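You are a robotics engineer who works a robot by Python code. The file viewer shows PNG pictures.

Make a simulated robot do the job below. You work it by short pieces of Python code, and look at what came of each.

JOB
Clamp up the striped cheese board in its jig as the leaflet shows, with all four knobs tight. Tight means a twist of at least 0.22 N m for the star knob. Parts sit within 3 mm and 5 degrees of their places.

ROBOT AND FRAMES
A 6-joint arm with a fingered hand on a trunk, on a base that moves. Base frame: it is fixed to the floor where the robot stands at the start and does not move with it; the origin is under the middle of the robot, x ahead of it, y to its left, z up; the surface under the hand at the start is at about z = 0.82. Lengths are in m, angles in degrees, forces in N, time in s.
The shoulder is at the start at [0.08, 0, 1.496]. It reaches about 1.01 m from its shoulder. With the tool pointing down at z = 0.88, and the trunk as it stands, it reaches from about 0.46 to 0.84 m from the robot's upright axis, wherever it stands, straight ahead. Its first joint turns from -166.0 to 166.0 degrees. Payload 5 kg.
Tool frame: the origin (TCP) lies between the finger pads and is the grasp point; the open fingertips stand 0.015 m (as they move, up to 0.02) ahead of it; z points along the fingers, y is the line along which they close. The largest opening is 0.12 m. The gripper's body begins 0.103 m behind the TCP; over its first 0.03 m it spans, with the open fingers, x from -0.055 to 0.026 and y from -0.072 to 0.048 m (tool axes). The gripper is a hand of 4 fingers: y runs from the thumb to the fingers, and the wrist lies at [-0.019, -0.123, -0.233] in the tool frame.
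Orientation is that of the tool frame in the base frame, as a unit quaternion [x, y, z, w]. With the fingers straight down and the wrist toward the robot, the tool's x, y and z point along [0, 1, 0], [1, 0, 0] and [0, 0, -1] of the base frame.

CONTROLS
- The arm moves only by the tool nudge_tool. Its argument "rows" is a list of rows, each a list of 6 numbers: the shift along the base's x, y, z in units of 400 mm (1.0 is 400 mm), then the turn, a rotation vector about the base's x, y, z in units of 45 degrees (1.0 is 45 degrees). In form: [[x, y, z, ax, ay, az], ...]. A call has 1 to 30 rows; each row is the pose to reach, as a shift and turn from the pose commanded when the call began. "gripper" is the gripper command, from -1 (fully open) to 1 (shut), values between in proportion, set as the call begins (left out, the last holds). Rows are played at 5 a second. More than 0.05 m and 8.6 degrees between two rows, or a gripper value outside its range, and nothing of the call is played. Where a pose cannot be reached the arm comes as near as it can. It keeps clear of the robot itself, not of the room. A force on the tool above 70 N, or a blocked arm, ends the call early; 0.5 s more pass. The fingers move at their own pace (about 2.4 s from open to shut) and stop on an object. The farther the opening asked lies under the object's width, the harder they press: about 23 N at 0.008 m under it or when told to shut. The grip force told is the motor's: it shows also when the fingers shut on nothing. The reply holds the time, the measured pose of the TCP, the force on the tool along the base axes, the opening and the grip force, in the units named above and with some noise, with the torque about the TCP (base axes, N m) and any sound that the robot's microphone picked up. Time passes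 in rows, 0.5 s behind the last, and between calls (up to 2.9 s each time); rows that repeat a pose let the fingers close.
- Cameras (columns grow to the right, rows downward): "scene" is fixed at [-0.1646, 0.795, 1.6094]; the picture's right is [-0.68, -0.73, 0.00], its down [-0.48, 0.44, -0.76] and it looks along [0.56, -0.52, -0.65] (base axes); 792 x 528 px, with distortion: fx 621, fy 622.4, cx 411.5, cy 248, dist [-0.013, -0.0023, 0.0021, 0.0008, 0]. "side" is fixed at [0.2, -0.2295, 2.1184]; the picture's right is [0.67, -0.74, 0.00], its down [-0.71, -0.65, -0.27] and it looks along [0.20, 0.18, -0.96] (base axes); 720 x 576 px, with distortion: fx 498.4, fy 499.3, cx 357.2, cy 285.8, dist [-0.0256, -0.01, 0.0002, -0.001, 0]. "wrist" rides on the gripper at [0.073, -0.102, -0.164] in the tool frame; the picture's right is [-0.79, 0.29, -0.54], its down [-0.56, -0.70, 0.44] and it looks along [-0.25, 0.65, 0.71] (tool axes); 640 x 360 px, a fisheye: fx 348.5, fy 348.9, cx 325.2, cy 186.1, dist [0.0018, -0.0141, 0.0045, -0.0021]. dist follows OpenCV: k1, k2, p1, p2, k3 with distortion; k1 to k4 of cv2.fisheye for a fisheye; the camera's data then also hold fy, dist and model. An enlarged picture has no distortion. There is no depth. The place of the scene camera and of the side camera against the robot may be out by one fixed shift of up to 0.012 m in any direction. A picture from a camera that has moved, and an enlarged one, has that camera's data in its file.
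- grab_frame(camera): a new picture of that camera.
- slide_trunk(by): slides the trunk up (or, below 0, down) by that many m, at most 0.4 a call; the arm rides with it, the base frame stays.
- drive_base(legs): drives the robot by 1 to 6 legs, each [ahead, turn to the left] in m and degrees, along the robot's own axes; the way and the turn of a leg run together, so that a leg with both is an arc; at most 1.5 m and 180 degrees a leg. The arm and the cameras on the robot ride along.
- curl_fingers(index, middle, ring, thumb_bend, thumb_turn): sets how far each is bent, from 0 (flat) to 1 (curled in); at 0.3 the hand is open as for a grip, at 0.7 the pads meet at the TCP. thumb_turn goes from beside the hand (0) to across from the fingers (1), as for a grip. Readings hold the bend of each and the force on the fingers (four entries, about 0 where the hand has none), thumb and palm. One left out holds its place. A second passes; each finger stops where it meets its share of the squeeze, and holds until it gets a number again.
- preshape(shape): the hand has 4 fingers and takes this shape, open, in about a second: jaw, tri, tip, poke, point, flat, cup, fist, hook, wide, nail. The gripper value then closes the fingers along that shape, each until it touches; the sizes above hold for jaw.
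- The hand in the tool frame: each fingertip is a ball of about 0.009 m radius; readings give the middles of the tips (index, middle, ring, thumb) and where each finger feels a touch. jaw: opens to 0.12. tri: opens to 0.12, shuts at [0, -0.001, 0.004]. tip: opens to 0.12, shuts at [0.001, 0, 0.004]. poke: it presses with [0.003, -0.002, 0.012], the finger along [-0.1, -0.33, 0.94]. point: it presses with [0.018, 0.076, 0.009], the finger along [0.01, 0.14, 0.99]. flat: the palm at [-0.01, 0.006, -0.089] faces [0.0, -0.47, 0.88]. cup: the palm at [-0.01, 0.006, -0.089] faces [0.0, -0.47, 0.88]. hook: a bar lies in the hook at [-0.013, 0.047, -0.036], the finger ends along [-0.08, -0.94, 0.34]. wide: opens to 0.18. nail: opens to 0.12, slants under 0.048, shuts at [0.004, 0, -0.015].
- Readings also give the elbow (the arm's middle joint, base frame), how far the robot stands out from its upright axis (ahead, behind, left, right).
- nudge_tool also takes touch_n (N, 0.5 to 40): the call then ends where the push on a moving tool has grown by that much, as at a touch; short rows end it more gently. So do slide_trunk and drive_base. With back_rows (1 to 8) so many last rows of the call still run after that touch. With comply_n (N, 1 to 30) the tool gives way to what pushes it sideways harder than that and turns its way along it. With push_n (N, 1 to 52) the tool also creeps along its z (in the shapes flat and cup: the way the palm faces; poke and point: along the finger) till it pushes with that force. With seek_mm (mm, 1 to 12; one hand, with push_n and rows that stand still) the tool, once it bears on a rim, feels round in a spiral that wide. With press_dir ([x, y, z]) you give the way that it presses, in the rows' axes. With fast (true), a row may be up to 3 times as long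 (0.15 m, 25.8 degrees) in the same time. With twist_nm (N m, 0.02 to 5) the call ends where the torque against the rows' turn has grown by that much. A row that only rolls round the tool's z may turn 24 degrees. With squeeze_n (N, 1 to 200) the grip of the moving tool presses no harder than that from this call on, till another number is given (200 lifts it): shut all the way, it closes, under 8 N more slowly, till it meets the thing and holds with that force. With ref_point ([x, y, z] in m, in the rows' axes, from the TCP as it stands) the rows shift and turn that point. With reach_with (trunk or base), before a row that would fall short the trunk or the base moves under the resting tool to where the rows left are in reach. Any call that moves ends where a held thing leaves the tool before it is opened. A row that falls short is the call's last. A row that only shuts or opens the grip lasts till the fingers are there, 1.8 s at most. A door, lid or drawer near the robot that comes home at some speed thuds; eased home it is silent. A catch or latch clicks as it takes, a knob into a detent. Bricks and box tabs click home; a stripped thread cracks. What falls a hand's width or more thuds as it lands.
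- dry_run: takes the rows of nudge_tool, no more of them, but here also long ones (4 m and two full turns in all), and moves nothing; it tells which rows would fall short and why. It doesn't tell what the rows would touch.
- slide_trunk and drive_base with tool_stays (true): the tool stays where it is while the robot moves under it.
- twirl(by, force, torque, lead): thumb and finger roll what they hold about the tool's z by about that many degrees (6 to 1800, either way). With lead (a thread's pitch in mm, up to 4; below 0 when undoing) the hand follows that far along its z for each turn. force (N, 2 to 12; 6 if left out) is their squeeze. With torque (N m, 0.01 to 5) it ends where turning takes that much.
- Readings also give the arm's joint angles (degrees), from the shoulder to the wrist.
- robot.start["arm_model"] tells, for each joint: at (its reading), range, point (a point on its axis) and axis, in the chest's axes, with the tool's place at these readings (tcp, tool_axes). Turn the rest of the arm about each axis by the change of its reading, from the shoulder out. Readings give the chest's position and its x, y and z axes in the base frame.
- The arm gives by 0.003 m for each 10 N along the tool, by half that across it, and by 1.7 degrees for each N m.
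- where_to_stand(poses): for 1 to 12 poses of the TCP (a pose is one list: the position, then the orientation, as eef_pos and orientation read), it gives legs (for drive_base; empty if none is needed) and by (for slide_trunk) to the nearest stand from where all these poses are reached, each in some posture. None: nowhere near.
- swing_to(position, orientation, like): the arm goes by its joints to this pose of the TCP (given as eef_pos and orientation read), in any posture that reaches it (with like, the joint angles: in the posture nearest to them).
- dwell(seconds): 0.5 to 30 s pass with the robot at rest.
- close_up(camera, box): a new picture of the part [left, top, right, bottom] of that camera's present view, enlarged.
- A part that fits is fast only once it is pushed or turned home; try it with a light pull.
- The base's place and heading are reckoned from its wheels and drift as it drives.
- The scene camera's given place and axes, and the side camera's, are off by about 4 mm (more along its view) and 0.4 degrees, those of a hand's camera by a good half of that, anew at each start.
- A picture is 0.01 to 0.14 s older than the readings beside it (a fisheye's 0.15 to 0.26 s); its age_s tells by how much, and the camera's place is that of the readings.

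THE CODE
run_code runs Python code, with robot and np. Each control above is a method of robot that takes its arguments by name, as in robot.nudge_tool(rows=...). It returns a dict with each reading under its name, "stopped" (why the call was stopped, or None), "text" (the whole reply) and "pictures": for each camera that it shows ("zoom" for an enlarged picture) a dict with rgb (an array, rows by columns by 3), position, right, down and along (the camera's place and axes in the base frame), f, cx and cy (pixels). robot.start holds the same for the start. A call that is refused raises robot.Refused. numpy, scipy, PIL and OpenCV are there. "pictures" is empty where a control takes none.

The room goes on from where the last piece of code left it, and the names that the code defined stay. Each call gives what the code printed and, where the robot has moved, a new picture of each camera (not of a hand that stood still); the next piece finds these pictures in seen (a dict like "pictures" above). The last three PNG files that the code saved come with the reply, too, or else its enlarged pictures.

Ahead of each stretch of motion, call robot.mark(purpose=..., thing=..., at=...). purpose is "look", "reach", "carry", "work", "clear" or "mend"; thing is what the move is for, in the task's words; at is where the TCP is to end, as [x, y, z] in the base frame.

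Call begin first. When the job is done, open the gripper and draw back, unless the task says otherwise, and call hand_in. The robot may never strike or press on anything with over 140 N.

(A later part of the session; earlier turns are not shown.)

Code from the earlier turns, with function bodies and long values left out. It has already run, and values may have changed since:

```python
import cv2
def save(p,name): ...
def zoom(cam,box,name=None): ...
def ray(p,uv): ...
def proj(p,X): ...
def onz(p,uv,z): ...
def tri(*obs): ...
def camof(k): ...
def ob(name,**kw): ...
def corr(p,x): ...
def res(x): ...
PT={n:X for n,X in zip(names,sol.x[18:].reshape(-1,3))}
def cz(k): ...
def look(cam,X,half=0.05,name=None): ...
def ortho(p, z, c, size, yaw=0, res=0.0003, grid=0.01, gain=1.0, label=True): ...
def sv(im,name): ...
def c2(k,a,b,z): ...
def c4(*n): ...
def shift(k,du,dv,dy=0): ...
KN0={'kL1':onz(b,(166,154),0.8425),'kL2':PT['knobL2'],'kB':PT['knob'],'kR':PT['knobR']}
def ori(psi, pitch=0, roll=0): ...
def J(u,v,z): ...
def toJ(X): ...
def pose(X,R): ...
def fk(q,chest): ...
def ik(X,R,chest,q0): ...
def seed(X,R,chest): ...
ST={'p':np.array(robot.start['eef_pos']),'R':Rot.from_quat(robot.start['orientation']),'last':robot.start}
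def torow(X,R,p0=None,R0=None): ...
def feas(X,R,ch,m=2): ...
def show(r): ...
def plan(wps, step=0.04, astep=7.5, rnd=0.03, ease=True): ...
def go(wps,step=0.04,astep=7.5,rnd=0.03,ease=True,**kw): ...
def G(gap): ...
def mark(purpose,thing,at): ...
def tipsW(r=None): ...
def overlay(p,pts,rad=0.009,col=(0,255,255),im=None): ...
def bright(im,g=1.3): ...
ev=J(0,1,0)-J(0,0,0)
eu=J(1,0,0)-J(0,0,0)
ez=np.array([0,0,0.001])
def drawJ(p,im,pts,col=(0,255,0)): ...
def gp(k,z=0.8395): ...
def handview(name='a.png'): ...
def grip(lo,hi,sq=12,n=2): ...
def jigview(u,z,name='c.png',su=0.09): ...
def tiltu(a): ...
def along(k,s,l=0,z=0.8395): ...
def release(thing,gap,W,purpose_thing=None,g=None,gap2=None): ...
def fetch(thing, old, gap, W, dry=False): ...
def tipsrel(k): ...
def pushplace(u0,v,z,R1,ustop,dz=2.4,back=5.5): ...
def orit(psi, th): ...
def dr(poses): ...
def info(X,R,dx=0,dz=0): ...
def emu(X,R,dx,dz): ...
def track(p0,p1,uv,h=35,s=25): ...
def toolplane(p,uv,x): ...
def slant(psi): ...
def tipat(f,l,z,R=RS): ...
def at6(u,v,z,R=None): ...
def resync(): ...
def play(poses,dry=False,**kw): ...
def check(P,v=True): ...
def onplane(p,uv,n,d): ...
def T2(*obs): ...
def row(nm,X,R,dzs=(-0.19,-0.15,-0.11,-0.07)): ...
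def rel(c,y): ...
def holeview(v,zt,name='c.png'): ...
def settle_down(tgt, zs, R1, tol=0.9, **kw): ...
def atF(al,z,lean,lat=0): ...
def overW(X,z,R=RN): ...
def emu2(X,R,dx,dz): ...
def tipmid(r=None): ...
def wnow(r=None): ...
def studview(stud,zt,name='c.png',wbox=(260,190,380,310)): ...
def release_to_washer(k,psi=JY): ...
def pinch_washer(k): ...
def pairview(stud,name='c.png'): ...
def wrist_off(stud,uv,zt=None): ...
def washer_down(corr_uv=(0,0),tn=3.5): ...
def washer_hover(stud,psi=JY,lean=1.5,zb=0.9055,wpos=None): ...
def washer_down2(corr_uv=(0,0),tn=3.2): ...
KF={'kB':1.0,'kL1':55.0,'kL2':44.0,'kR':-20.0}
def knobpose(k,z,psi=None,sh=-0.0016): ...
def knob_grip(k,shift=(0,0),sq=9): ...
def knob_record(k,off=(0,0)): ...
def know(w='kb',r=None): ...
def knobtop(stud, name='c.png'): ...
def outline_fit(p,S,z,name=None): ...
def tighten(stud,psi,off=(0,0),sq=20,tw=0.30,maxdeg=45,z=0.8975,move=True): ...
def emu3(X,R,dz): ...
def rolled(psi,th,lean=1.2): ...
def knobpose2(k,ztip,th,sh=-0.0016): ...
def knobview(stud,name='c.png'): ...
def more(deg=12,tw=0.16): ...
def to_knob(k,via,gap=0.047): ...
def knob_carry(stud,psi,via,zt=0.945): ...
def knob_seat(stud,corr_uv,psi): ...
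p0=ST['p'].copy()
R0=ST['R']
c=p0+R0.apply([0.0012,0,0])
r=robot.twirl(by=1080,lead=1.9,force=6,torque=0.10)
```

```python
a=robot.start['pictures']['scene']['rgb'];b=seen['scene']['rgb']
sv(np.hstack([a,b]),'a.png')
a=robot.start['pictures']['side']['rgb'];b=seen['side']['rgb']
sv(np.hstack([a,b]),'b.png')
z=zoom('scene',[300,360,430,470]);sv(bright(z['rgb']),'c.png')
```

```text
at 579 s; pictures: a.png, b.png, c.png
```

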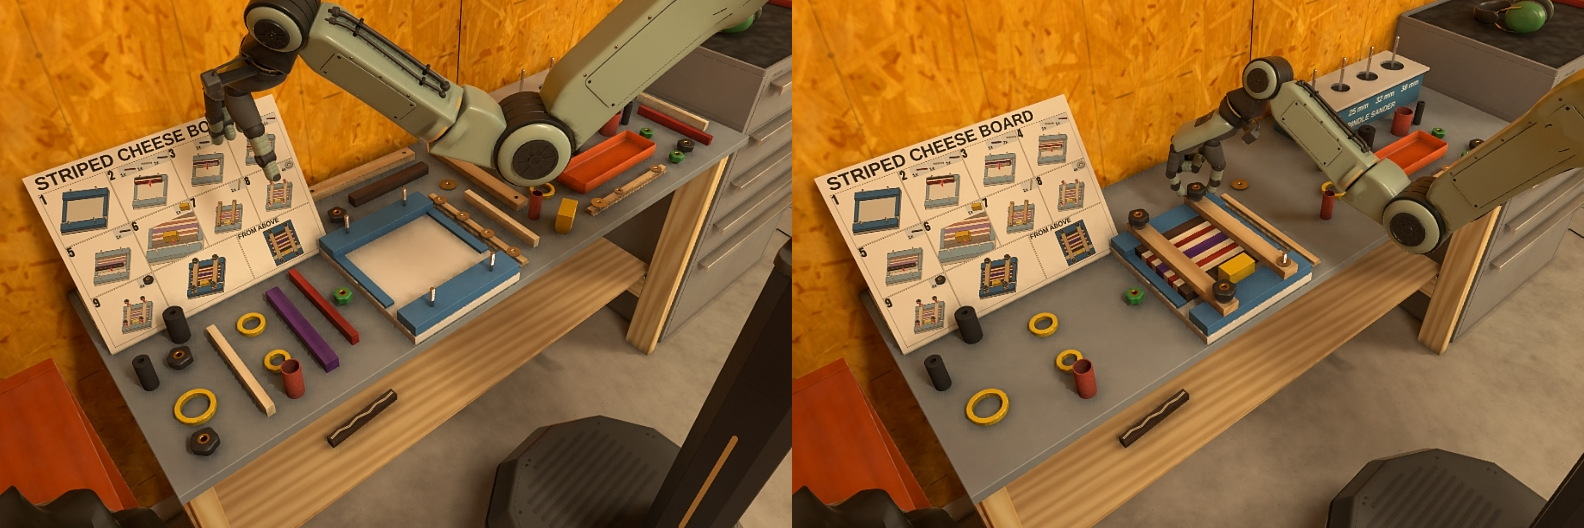

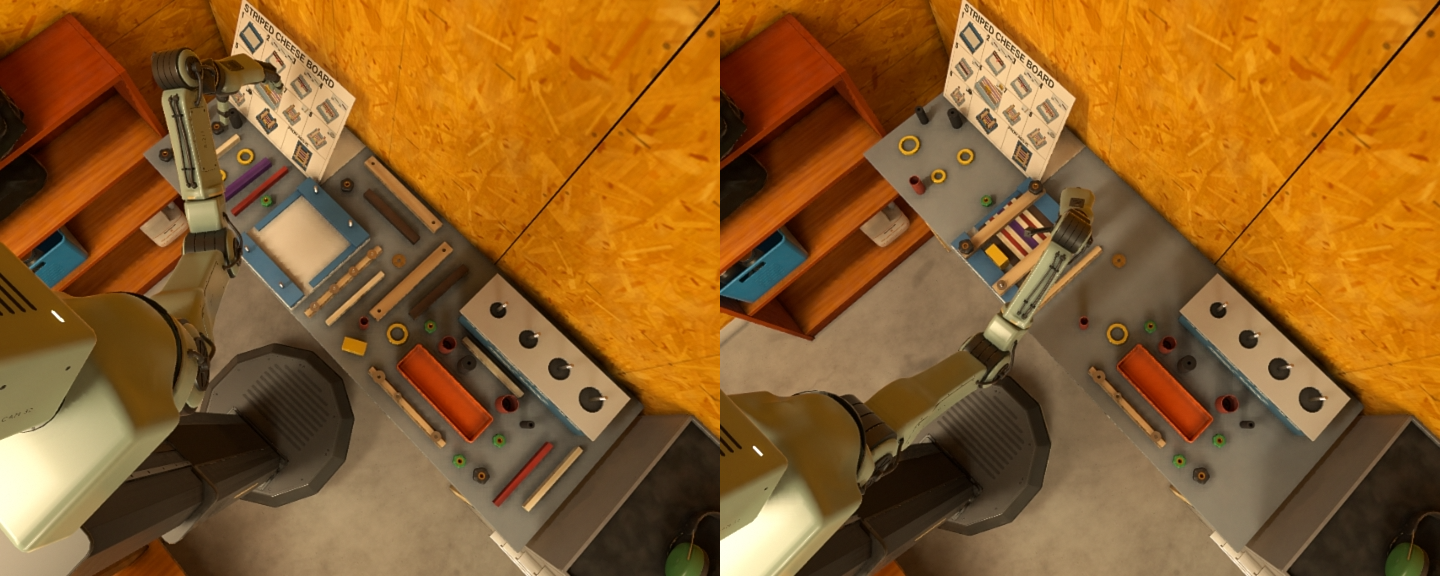

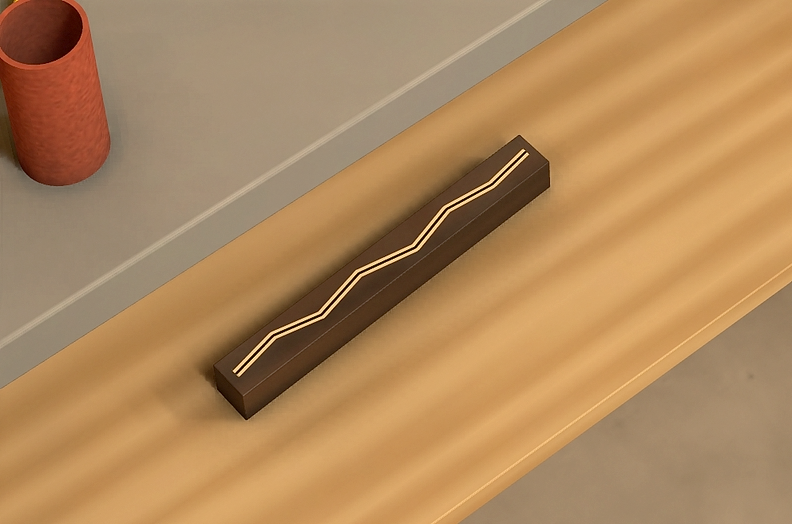

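```python
r=tighten('studFR',35.4,maxdeg=60,move=False)
print(r['wrist_torque'],r['contact_force'])
```

```text
t 580.2 stop: None pos [0.5731 0.1257 0.8987] dcmd [ 0.7 -1.6 -0.4] [0. 0. 0.] F [-2.3, -2.5, 0.4] T [-0.01, -0.02, 0.05] gap 0.0291 grip 19.5 ff [18.6, 0.0, 0.1, 0.0, 21.6, 0.0]
    {'mean force': [-1.19, -1.84, 0.07], 'touch': [[0.0, 0.0189, 0.005], None, None, [0.0002, -0.0195, 0.0047]], "joints allow a turn about the tool's z of": [120.0, -90.0]}
t 585.6 stop: stopped in row 15: the torque grew by the amount asked; the commanded pose is now the measured one pos [0.5701 0.1229 0.8991] dcmd [0. 0. 0.] [0. 0. 0.] F [-2.7, -3.8, 0.3] T [-0.05, -0.02, 0.35] gap 0.027 grip 20.3 ff [14.8, 0.1, 0.1, 0.1, 22.8, 0.0]
    {'touch': [[0.0016, 0.0174, 0.0045], None, None, [0.0022, -0.0208, 0.0042]], "joints allow a turn about the tool's z of": [80.0, -140.0], 'stopped in row 15': 'the torque grew by the amount asked; the commanded pose is now the measured one'}
turned -42.0 tips [[0.8, 23.1, 5.6], [-0.8, -25.9, 4.2]]
[-0.05, -0.02, 0.35] [-2.7, -3.8, 0.3]
at 586 s; pictures: scene, wrist, side
```

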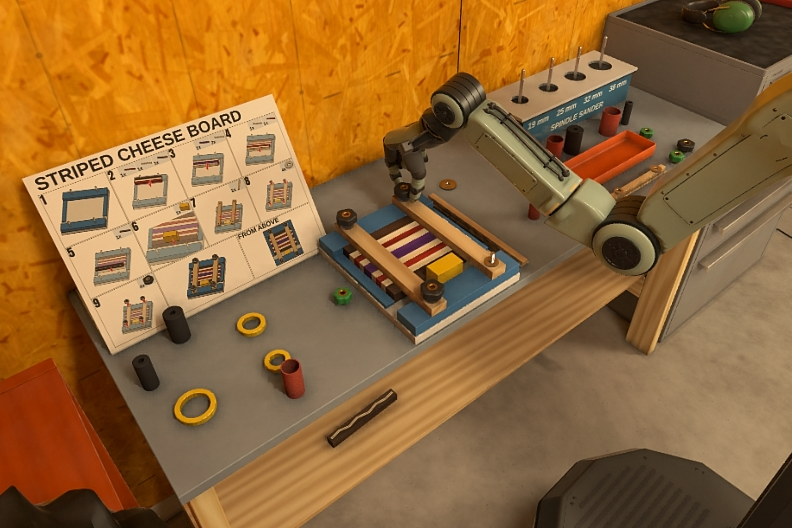

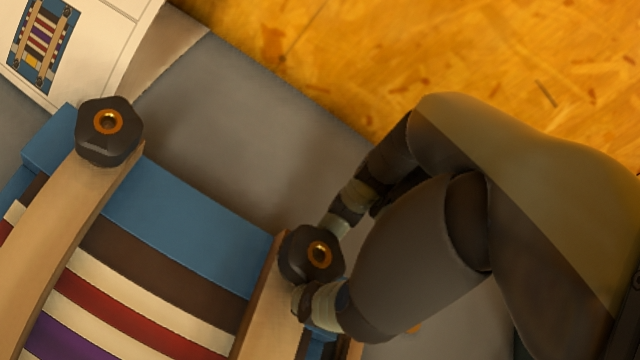

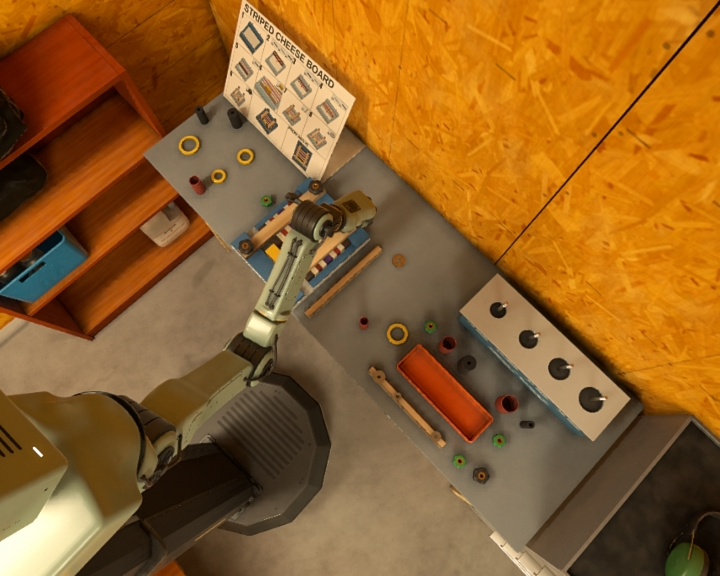

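```python
r=robot.dwell(seconds=0.5);show(r);resync()
knobtop('studFR','a.png')
# last knob: measure again
k='kR'
os_=[ortho(look(cam,KN0[k],0.06),0.8425,KN0[k],(0.12,0.12),KF[k],res=0.12/640,gain=1.5,grid=0.01)[:639] for cam in ('side','scene')]
sv(np.hstack(os_),'b.png')
```

```text
t 586.1 stop: None pos [0.57   0.1227 0.8991] dcmd [-0.1 -0.2  0. ] [ 0.  -0.  -0.1] F [-4.2, -4.5, 1.0] T [-0.03, -0.05, 0.35] gap 0.027 grip 20.1 ff [14.7, 0.1, 0.0, 0.0, 23.0, 0.0]
    {'mean force': [-3.73, -4.49, -0.27], 'touch': [[0.0024, 0.0175, 0.005], None, None, [0.0025, -0.0187, 0.0041]]}
at 586 s; pictures: scene, wrist, side, a.png, b.png
```

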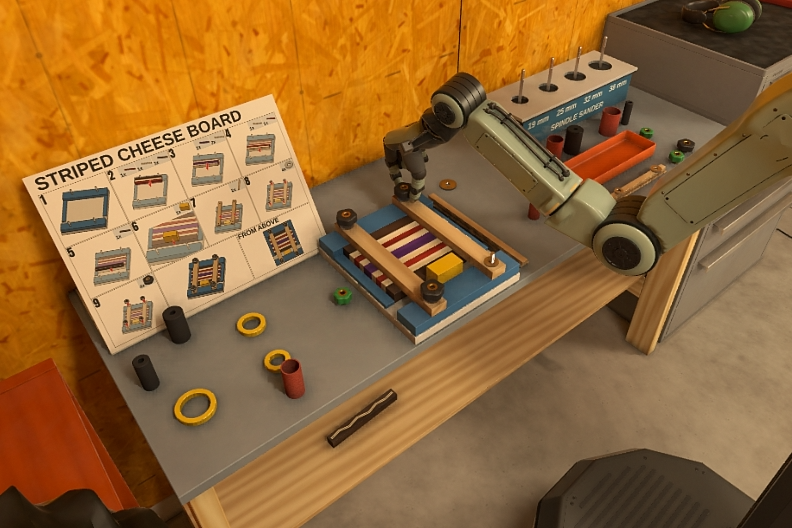

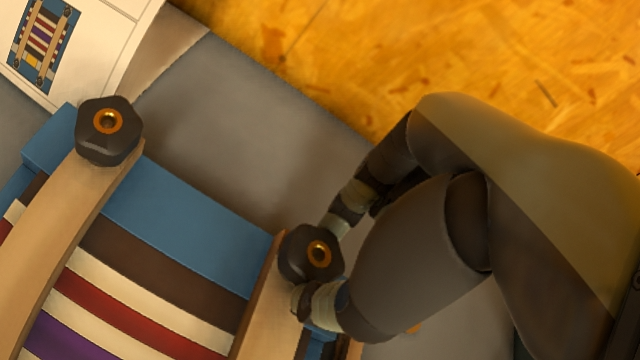

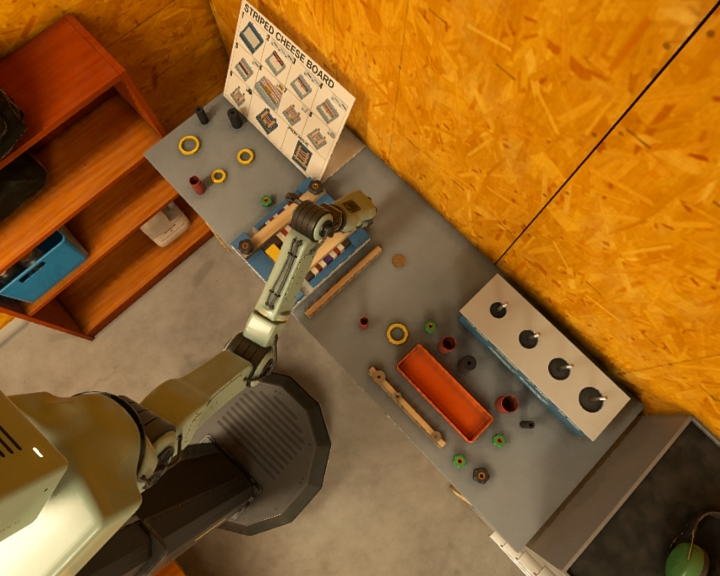

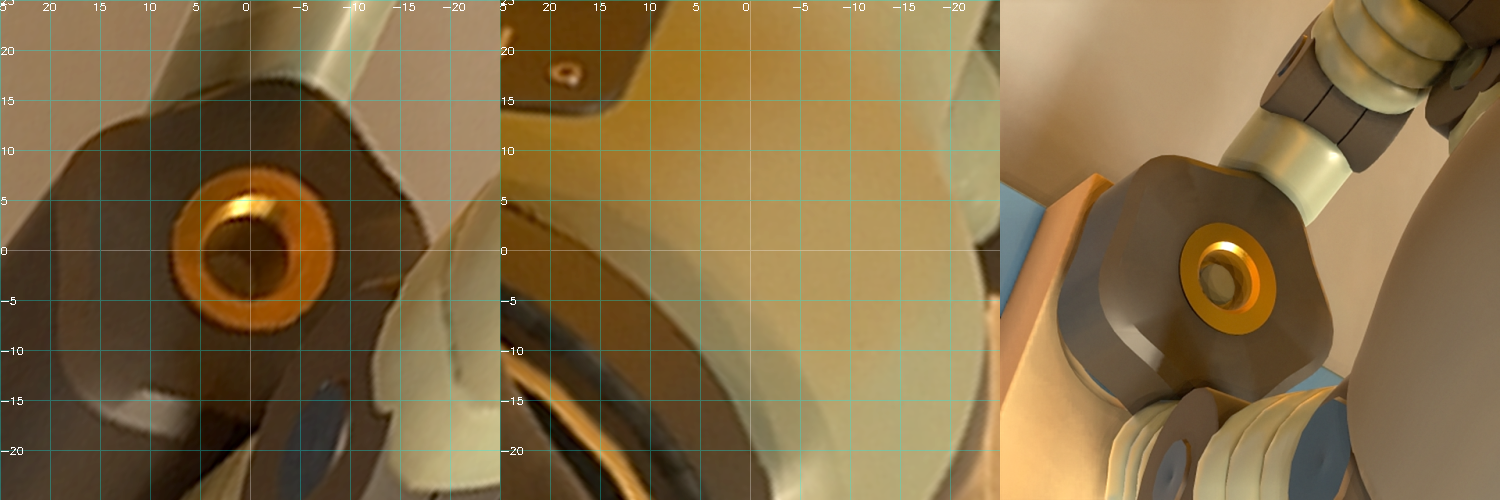

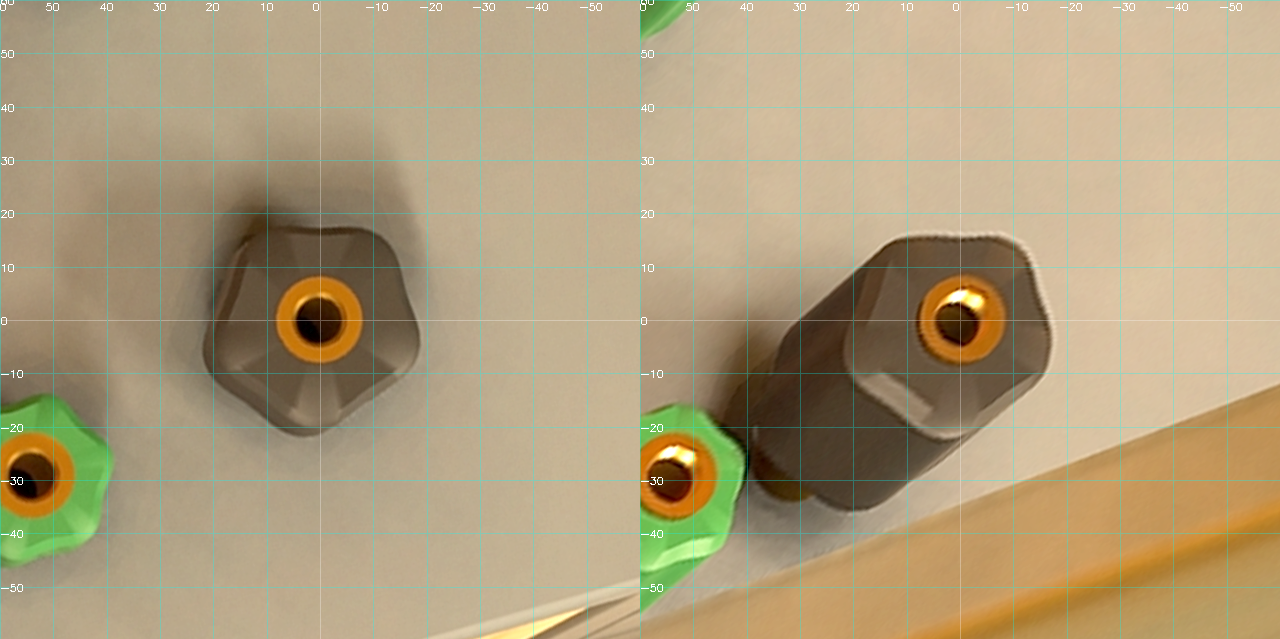

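```python
r=to_knob('kR',[(np.array([0.39,-0.15,0.948]),orit(-13,1.2)),(np.array([0.325,-0.47,0.94]),orit(-19,1.2))])
if r:
    b=zoom('wrist',[225,145,425,345]);im=bright(b['rgb']).copy()
    for z,col in ((0.8425,(0,255,255)),):
        uv=proj(b,np.array([KN0['kR'][0],KN0['kR'][1],z]))[0];cv2.drawMarker(im,(int(round(uv[0])),int(round(uv[1]))),col,0,10,1)
    tp=tipmid()
    os_=[ortho(look(cam,KN0['kR'],0.06),0.8425,KN0['kR'],(0.12,0.12),KF['kR'],res=0.12/640,gain=1.5,grid=0.01)[:639] for cam in ('side','scene')]
    sv(np.hstack(os_+[im[:639]]),'b.png');print(tp)
```

```text
rows 20 elbow j 81..131 wrist 100 err 0.0 elbow x rel 0.154 z 0.955
every row is in reach
t 588.5 stop: None pos [0.5704 0.123  0.899 ] dcmd [ 0.4  0.3 -0.1] [0. 0. 0.] F [0.5, -0.8, 0.4] T [0.0, -0.02, 0.0] gap 0.0484 grip 0.1 ff [0.1, 0.1, 0.0, 0.0, 0.1, 0.0]
    {'mean force': [-0.99, -1.08, -0.13], "joints allow a turn about the tool's z of": [80.0, -140.0]}
t 593.0 stop: None pos [ 0.3138 -0.5359  0.8637] dcmd [ 2.4 -0.8  0.7] [ 0.2  0.  -0.2] F [0.1, -0.6, 0.4] T [0.01, -0.02, -0.02] gap 0.0484 grip 0.0 ff [0.0, 0.0, 0.0, 0.0, 0.0, 0.0]
    {"joints allow a turn about the tool's z of": [160.0, -70.0]}
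[[ 33.7353  -0.2677   0.8602]
 [-32.9805   0.0666   0.8604]]
[ 0.3134 -0.5356  0.8603]
at 593 s; pictures: scene, wrist, side, b.png
```

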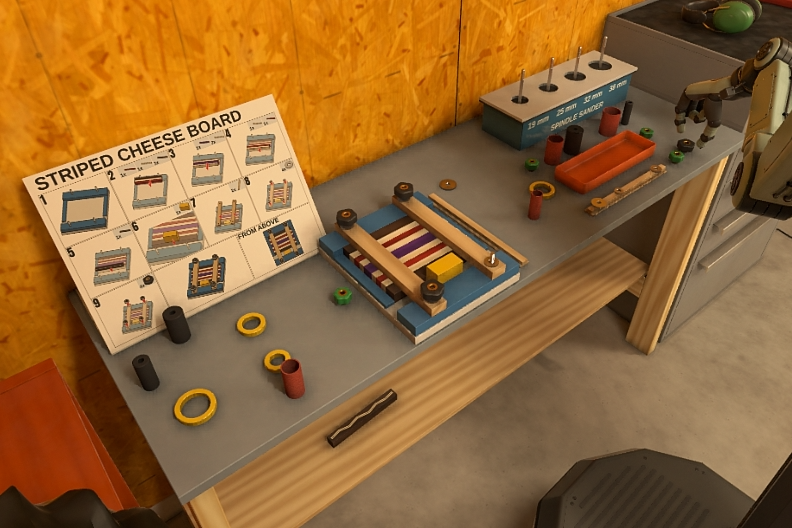

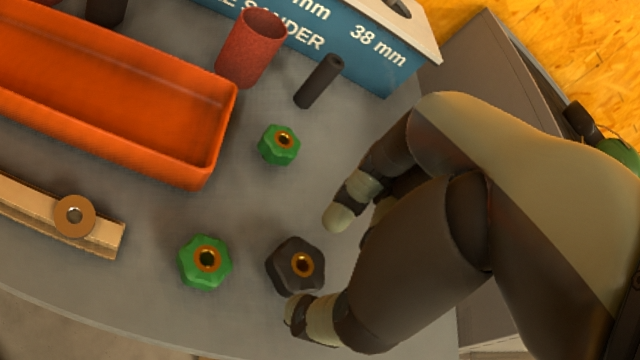

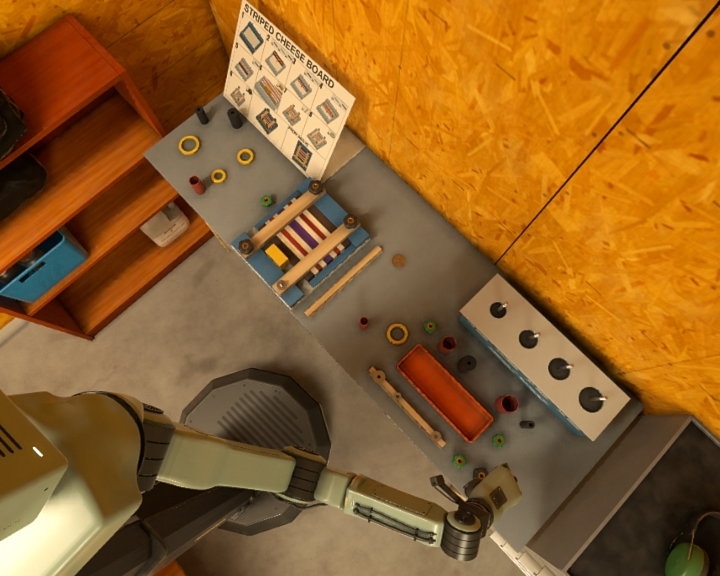

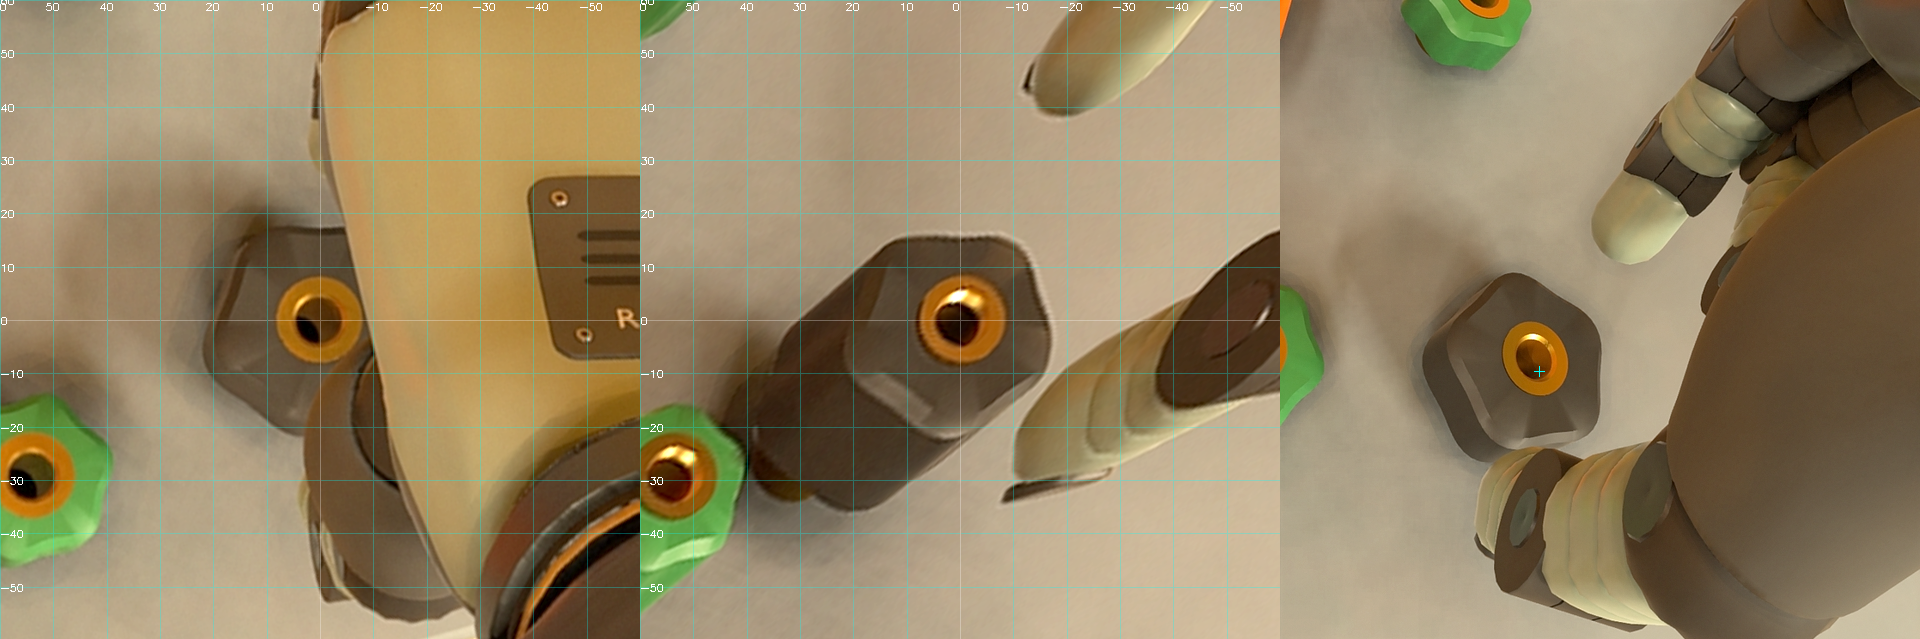

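```python
def raypt(b,uv,z):
    d=np.array(b['along'])+np.array(b['right'])*(uv[0]-b['cx'])/b['f']+np.array(b['down'])*(uv[1]-b['cy'])/b['f']
    o=np.array(b['position']);return o+d*(z-o[2])/d[2]
X=raypt(b,(255,358),0.8425)
a=np.radians(KF['kR']);fa_=np.array([np.cos(a),np.sin(a),0]);fl_=np.array([-np.sin(a),np.cos(a),0])
print('knob by wrist rel KN0',((X-KN0['kR'])@fa_*1000).round(1),((X-KN0['kR'])@fl_*1000).round(1))
resync()
# bias of the wrist camera: ray through 'centred' pixel of the small zoom at tool z=-4.7mm
b2=zoom('wrist',[265,185,385,305])
Y=raypt(b2,(326,352),ST['p'][2]+0.0047)
print('centred px in tool',ST['R'].inv().apply(Y-ST['p'])*1000)
print('tipmid rel',((tipmid()-KN0['kR'])@fa_*1000).round(1),((tipmid()-KN0['kR'])@fl_*1000).round(1), np.array(ST['last']['fingertips'])*1000)
# finger tips as the cameras see them
im=bright(b['rgb']).copy()
for t in tipsW()[[0,3]]:
    uv=proj(b,t)[0];cv2.drawMarker(im,(int(round(uv[0])),int(round(uv[1]))),(255,0,0),0,10,1)
    cv2.circle(im,(int(round(uv[0])),int(round(uv[1]))),int(b['f']*0.009/np.linalg.norm(t-b['position'])),(255,0,0),1)
p=look('scene',tipmid(),0.06);im2=bright(p['rgb']).copy()
for t in list(tipsW()[[0,3]]):
    uv=proj(p,t)[0];cv2.drawMarker(im2,(int(round(uv[0])),int(round(uv[1]))),(255,0,0),0,10,1)
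    cv2.circle(im2,(int(round(uv[0])),int(round(uv[1]))),int(p['f']*0.009/np.linalg.norm(t-p['position'])),(255,0,0),1)
sv(im,'a.png');sv(im2,'b.png')
```

```text
knob by wrist rel KN0 2.3 1.9
centred px in tool [ 1.2043  1.069  -4.6759]
tipmid rel 0.4 -0.1 [[  0.1  32.8   4.1]
 [-10.7  -3.6 -54.6]
 [-32.6  -7.9 -65.8]
 [  0.2 -33.9   2.6]]
at 593 s; pictures: a.png, b.png
```

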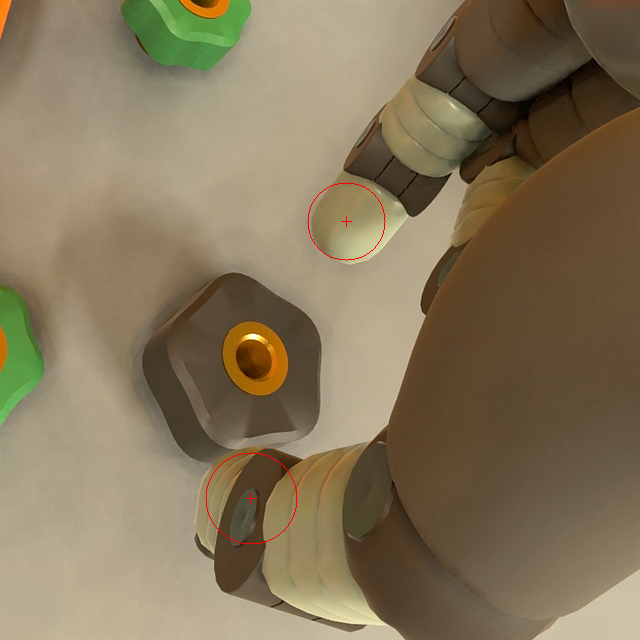

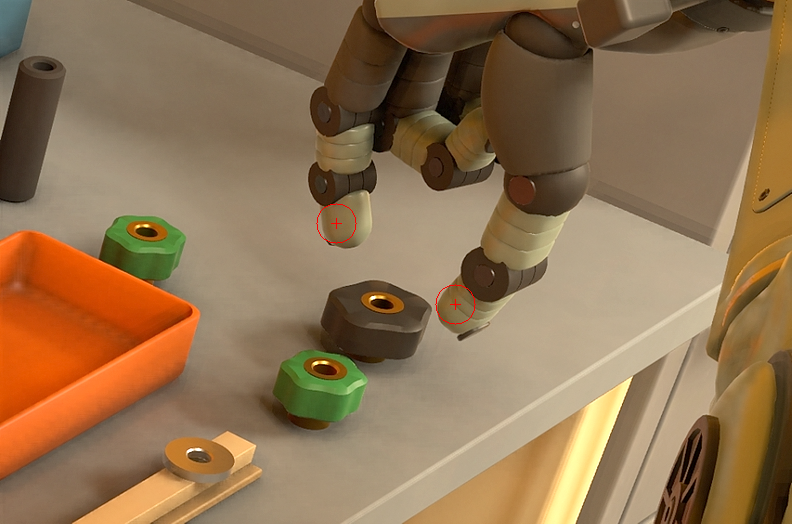

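```python
ok=knob_grip('kR',(-0.8,1.7));print(ok)
```

```text
t 594.5 stop: None pos [ 0.3138 -0.5322  0.8377] dcmd [ 0.2  1.8 -0.4] [ 0.1 -0.1 -0.2] F [0.0, 0.9, 0.9] T [0.01, 0.02, 0.0] gap 0.0484 grip 0.0 ff [0.0, 0.0, 0.0, 0.0, 0.0, 0.0]
    {"joints allow a turn about the tool's z of": [150.0, -60.0]}
[[ 32.4755   3.2048   0.8343]
 [-34.2405   3.5402   0.8344]]
t 596.4 stop: None pos [ 0.3138 -0.5321  0.8377] dcmd [0.  0.1 0. ] [0. 0. 0.] F [1.2, -0.8, 0.6] T [0.0, 0.0, 0.01] gap 0.0339 grip 8.9 ff [7.1, 0.0, 0.0, 0.0, 7.2, 0.0]
    {'mean force': [0.2, 0.03, -0.02], 'touch': [[-0.0007, 0.0191, 0.0038], None, None, [-0.001, -0.0184, 0.0027]], "joints allow a turn about the tool's z of": [150.0, -60.0]}
[[ 25.3598   2.7262   0.8332]
 [-25.374    3.2028   0.8344]]
True
at 596 s; pictures: scene, wrist, side, b.png
```

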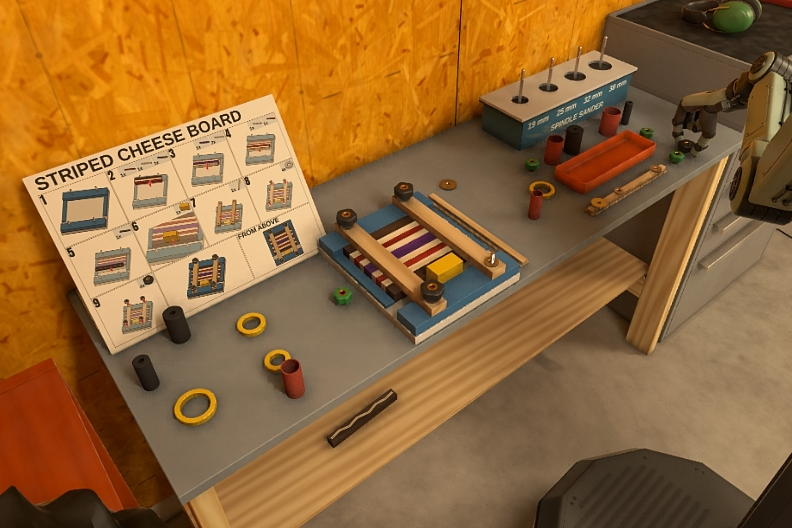

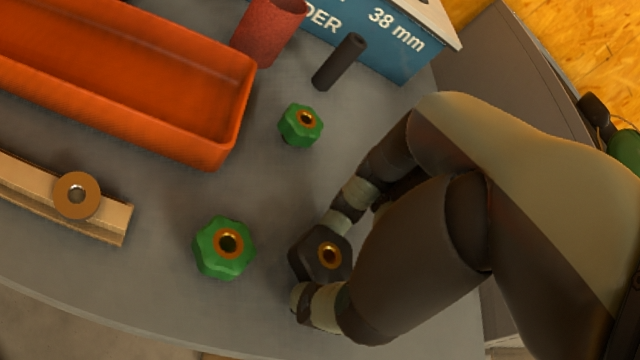

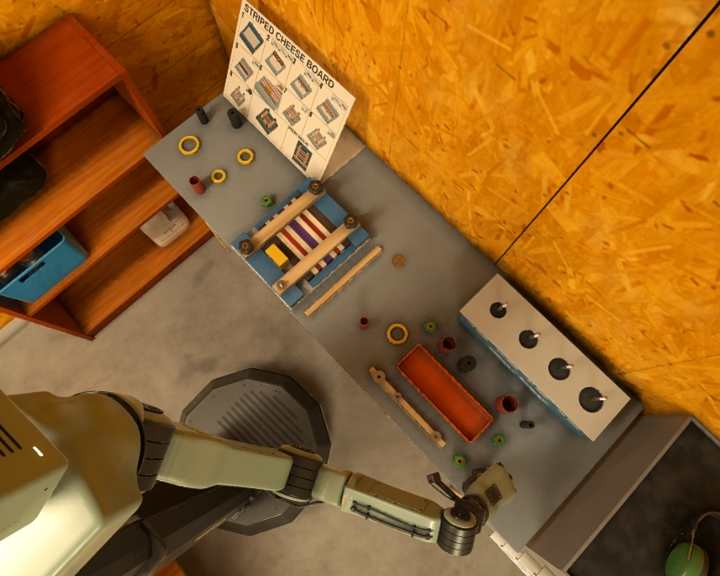

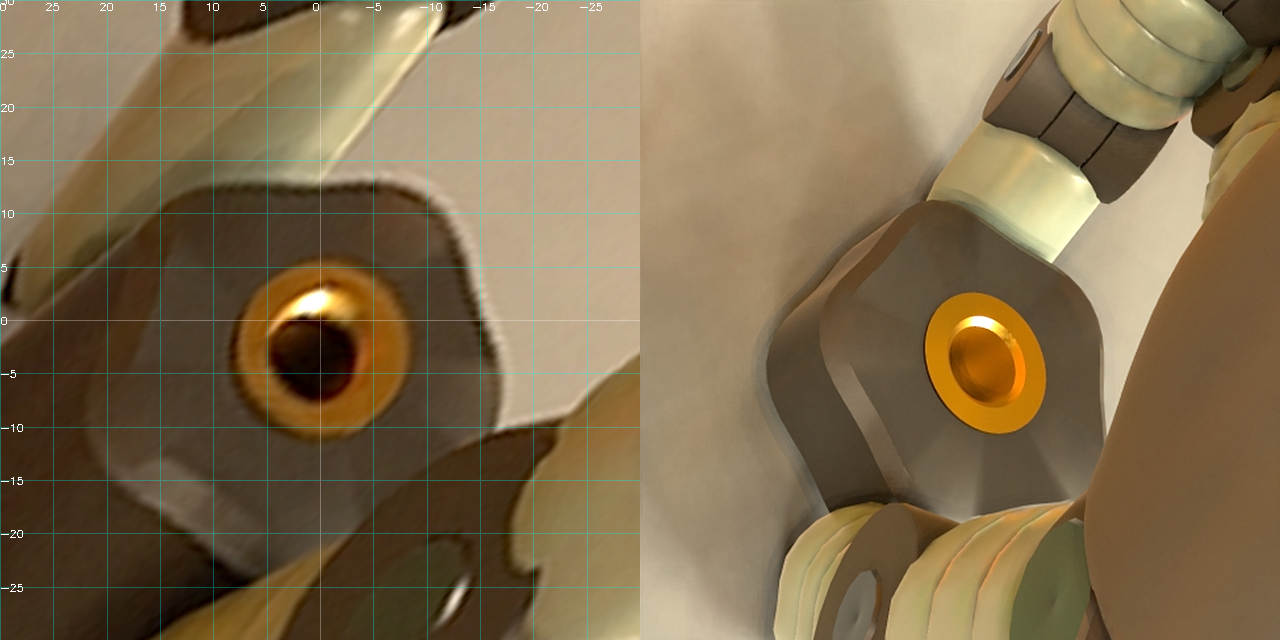

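```python
knob_record('kR',(-2.7,0))
Y=raypt(ST['wb0'],(345,362),0.8425);yt=ST['R'].inv().apply(Y-ST['p']);print('by wrist',yt*1000)
kt=yt-np.array([0.0012,0.00107,0]);print('unbiased',kt*1000)
d=ST['kb']-ST['kt'];ST['kt']=kt;ST['kb']=kt+d
S=PT['studNR']
for psi in (30,35,40,44):
    R1=orit(psi,1.0);h=np.array([S[0],S[1],0.9050])-R1.apply(ST['kb'])
    p0=ST['p'].copy();R0=ST['R']
    P=plan([(np.array([p0[0],p0[1],0.945]),R0),(np.array([0.35,-0.2,0.955]),orit(psi*0.5-5,1.0)),(h+ez*18,R1),(h+ez*4,R1)],step=0.042,rnd=0.035)+[(h,R1)]
    P2=[(h-ez*20,orit(x,0)) for x in np.arange(psi,psi-61,-7.5)]
    print(psi);check(P+P2);print(dr(P));print(dr(P[::3]+[P[-1]]+P2))
```

```text
knob top/bottom in tool [-3.3037 -2.148  -4.8542] [-3.355  -2.6129 17.1408]
by wrist [-1.0009  0.6507 -4.7897]
unbiased [-2.2009 -0.4193 -4.7897]
30
rows 31 elbow j 81..141 wrist 109 err 0.0 elbow x rel 0.071 z 0.947
every row is in reach
every row is in reach
35
rows 31 elbow j 81..140 wrist 110 err 0.0 elbow x rel 0.071 z 0.947
every row is in reach
every row is in reach
40
rows 31 elbow j 81..139 wrist 110 err 0.0 elbow x rel 0.071 z 0.947
every row is in reach
every row is in reach
44
rows 31 elbow j 81..138 wrist 111 err 0.0 elbow x rel 0.070 z 0.947
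every row is in reach
every row is in reach
at 596 s; pictures: scene, wrist, side
```

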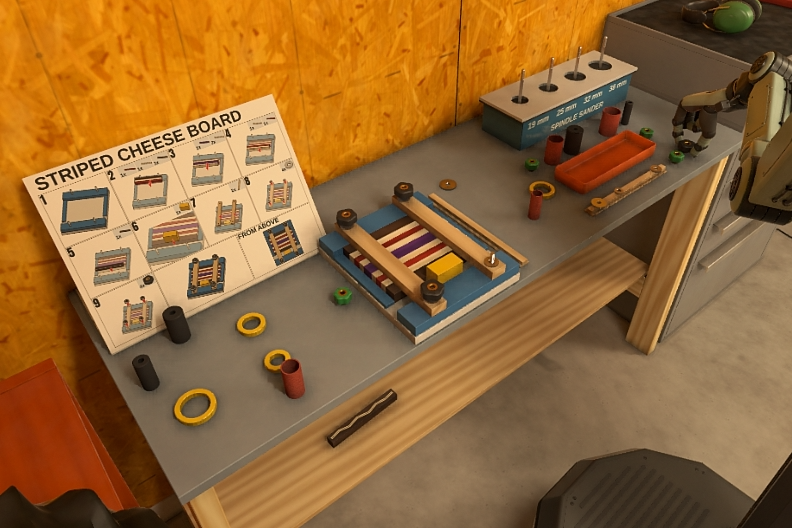

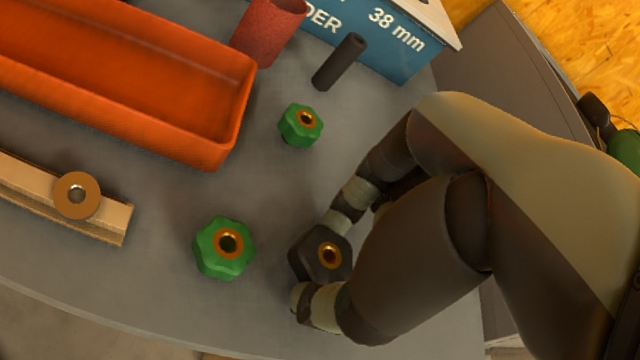

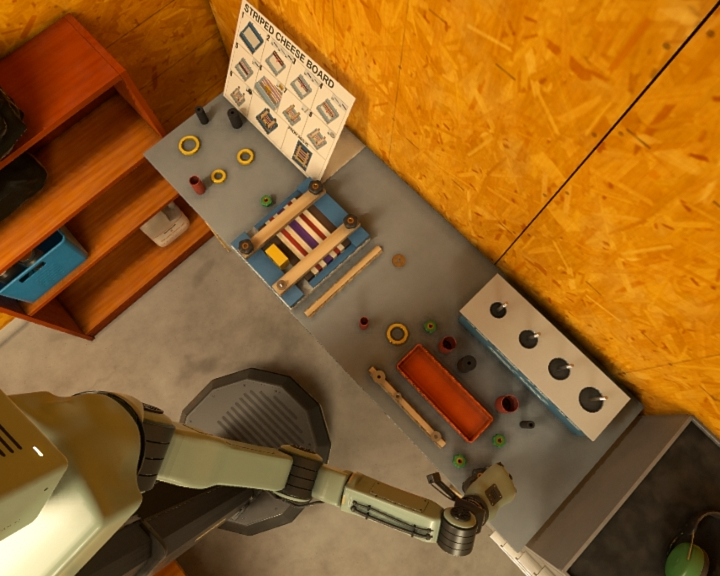

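```python
r=knob_carry('studNR',38,[(np.array([0.365,-0.2,0.955]),orit(12,1.0))])
```

```text
rows 23 elbow j 79..139 wrist 109 err 0.0 elbow x rel 0.096 z 0.947
every row is in reach
t 601.5 stop: None pos [0.3246 0.1463 0.9211] dcmd [-0.7  1.4 -1.1] [0.1 0.1 0. ] F [-0.3, 0.5, 0.0] T [0.02, 0.0, -0.01] gap 0.0328 grip 8.7 ff [7.6, 0.0, 0.0, 0.1, 7.6, 0.1]
    {'touch': [[0.0011, 0.0191, 0.0042], None, None, [0.0002, -0.0183, 0.0044]], "joints allow a turn about the tool's z of": [70.0, -40.0]}
by readings: bottom [-0.8  1.3] 0.9039 top [-0.8  1.4] 0.9259
at 602 s; pictures: scene, wrist, side, c.png
```

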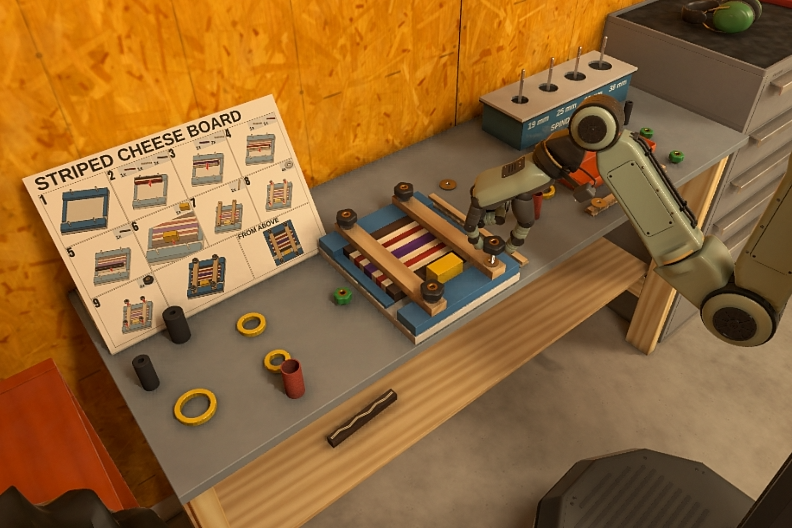

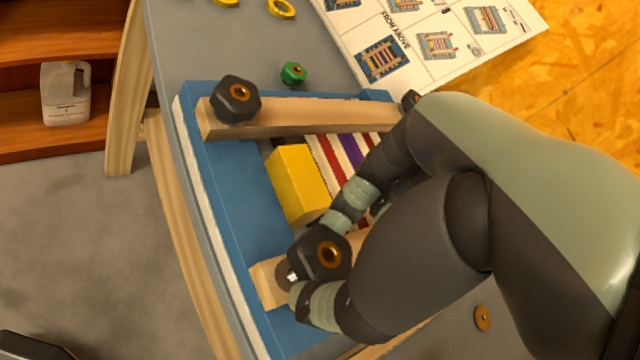

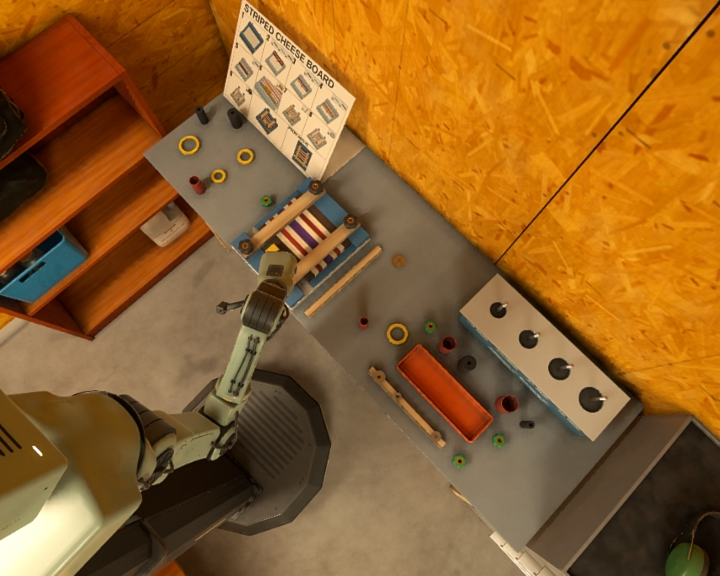

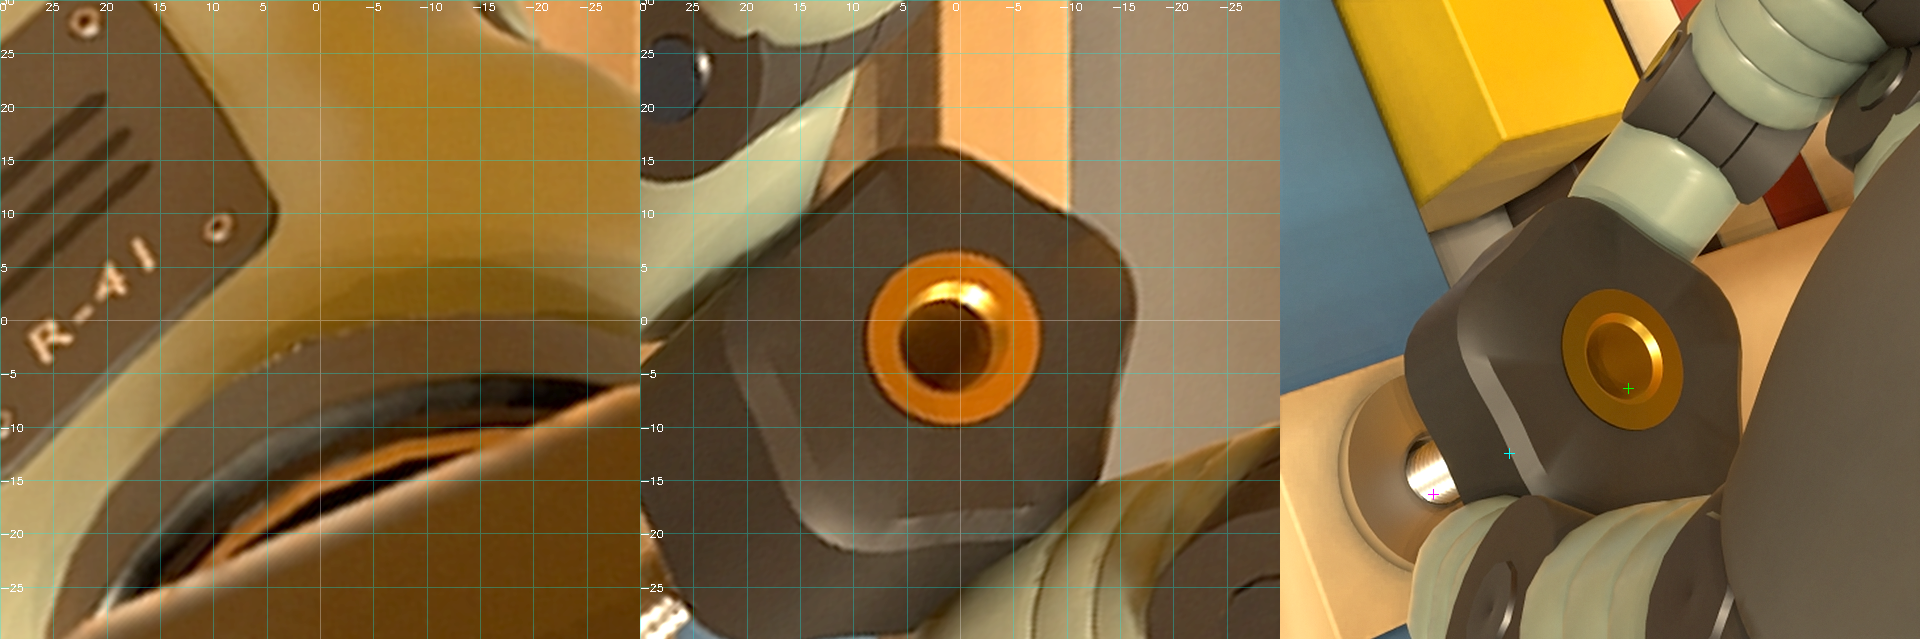

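```python
b=ST['wb'];S=PT['studNR']
for dz in (0,-0.0014):
    zt=know('kt')[2]
    A=raypt(b,(343,360),zt);B=raypt(b,(153,471),0.880-dz)
    print(dz,'knob-stud (uv mm)',(toJ(A)-toJ(B)).round(1))
c=np.array(look('scene',S,0.03)['position']);d=(S-c);print('scene slope',(-d@eu/d[2]/np.linalg.norm(eu)).round(2),(-d@ev/d[2]/np.linalg.norm(ev)).round(2))
p=look('scene',[S[0],S[1],0.905],0.035);im=bright(p['rgb']).copy()
for z in (0.880,0.8995,know()[2],know('kt')[2]):
    uv=proj(p,np.array([S[0],S[1],z]))[0];cv2.drawMarker(im,(int(round(uv[0])),int(round(uv[1]))),(0,255,255),0,10,1)
sv(im,'a.png')
```

```text
0 knob-stud (uv mm) [-0.3  0.4]
-0.0014 knob-stud (uv mm) [0.6 0.5]
scene slope 0.76 -0.87
at 602 s; pictures: a.png
```

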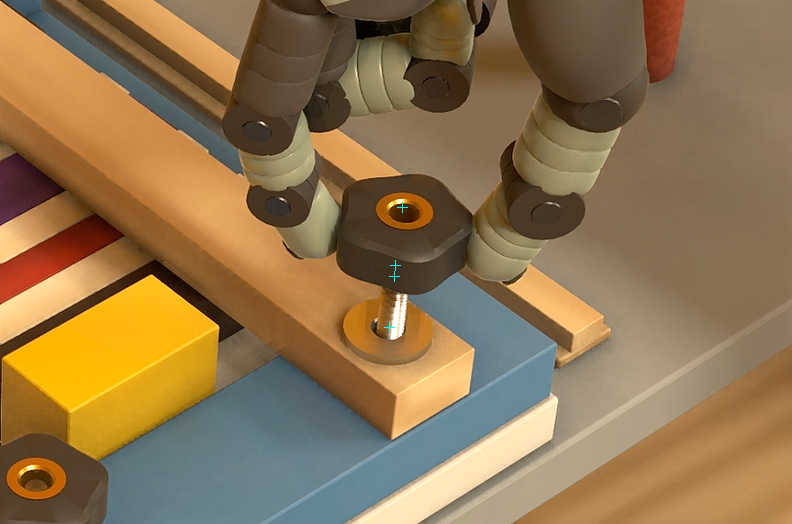

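```python
r=knob_seat('studNR',(0.4,-0.2),38)
```

```text
t 604.5 stop: stopped in row 13: the force on the tool changed by as much as was asked; the commanded pose now lies on the row's line, as far along as the tool got pos [0.3268 0.1443 0.9052] dcmd [0. 0. 0.] [-0.1 -0.2  0. ] F [1.1, -0.5, -0.3] T [0.01, -0.03, 0.0] gap 0.0317 grip 9.2 ff [7.9, 0.1, 0.1, 0.0, 6.9, 0.0]
    {'touch': [[0.0013, 0.0202, 0.0051], None, None, [-0.0003, -0.0181, 0.0041]], "joints allow a turn about the tool's z of": [80.0, -40.0], 'stopped in row 13': "the force on the tool changed by as much as was asked; the commanded pose now lies on the row's line, as far along as the tool got"}
by readings: bottom [ 1.5 -0.7] 0.888 top [ 1.6 -0.4] 0.91
at 605 s; pictures: scene, wrist, side, c.png
```

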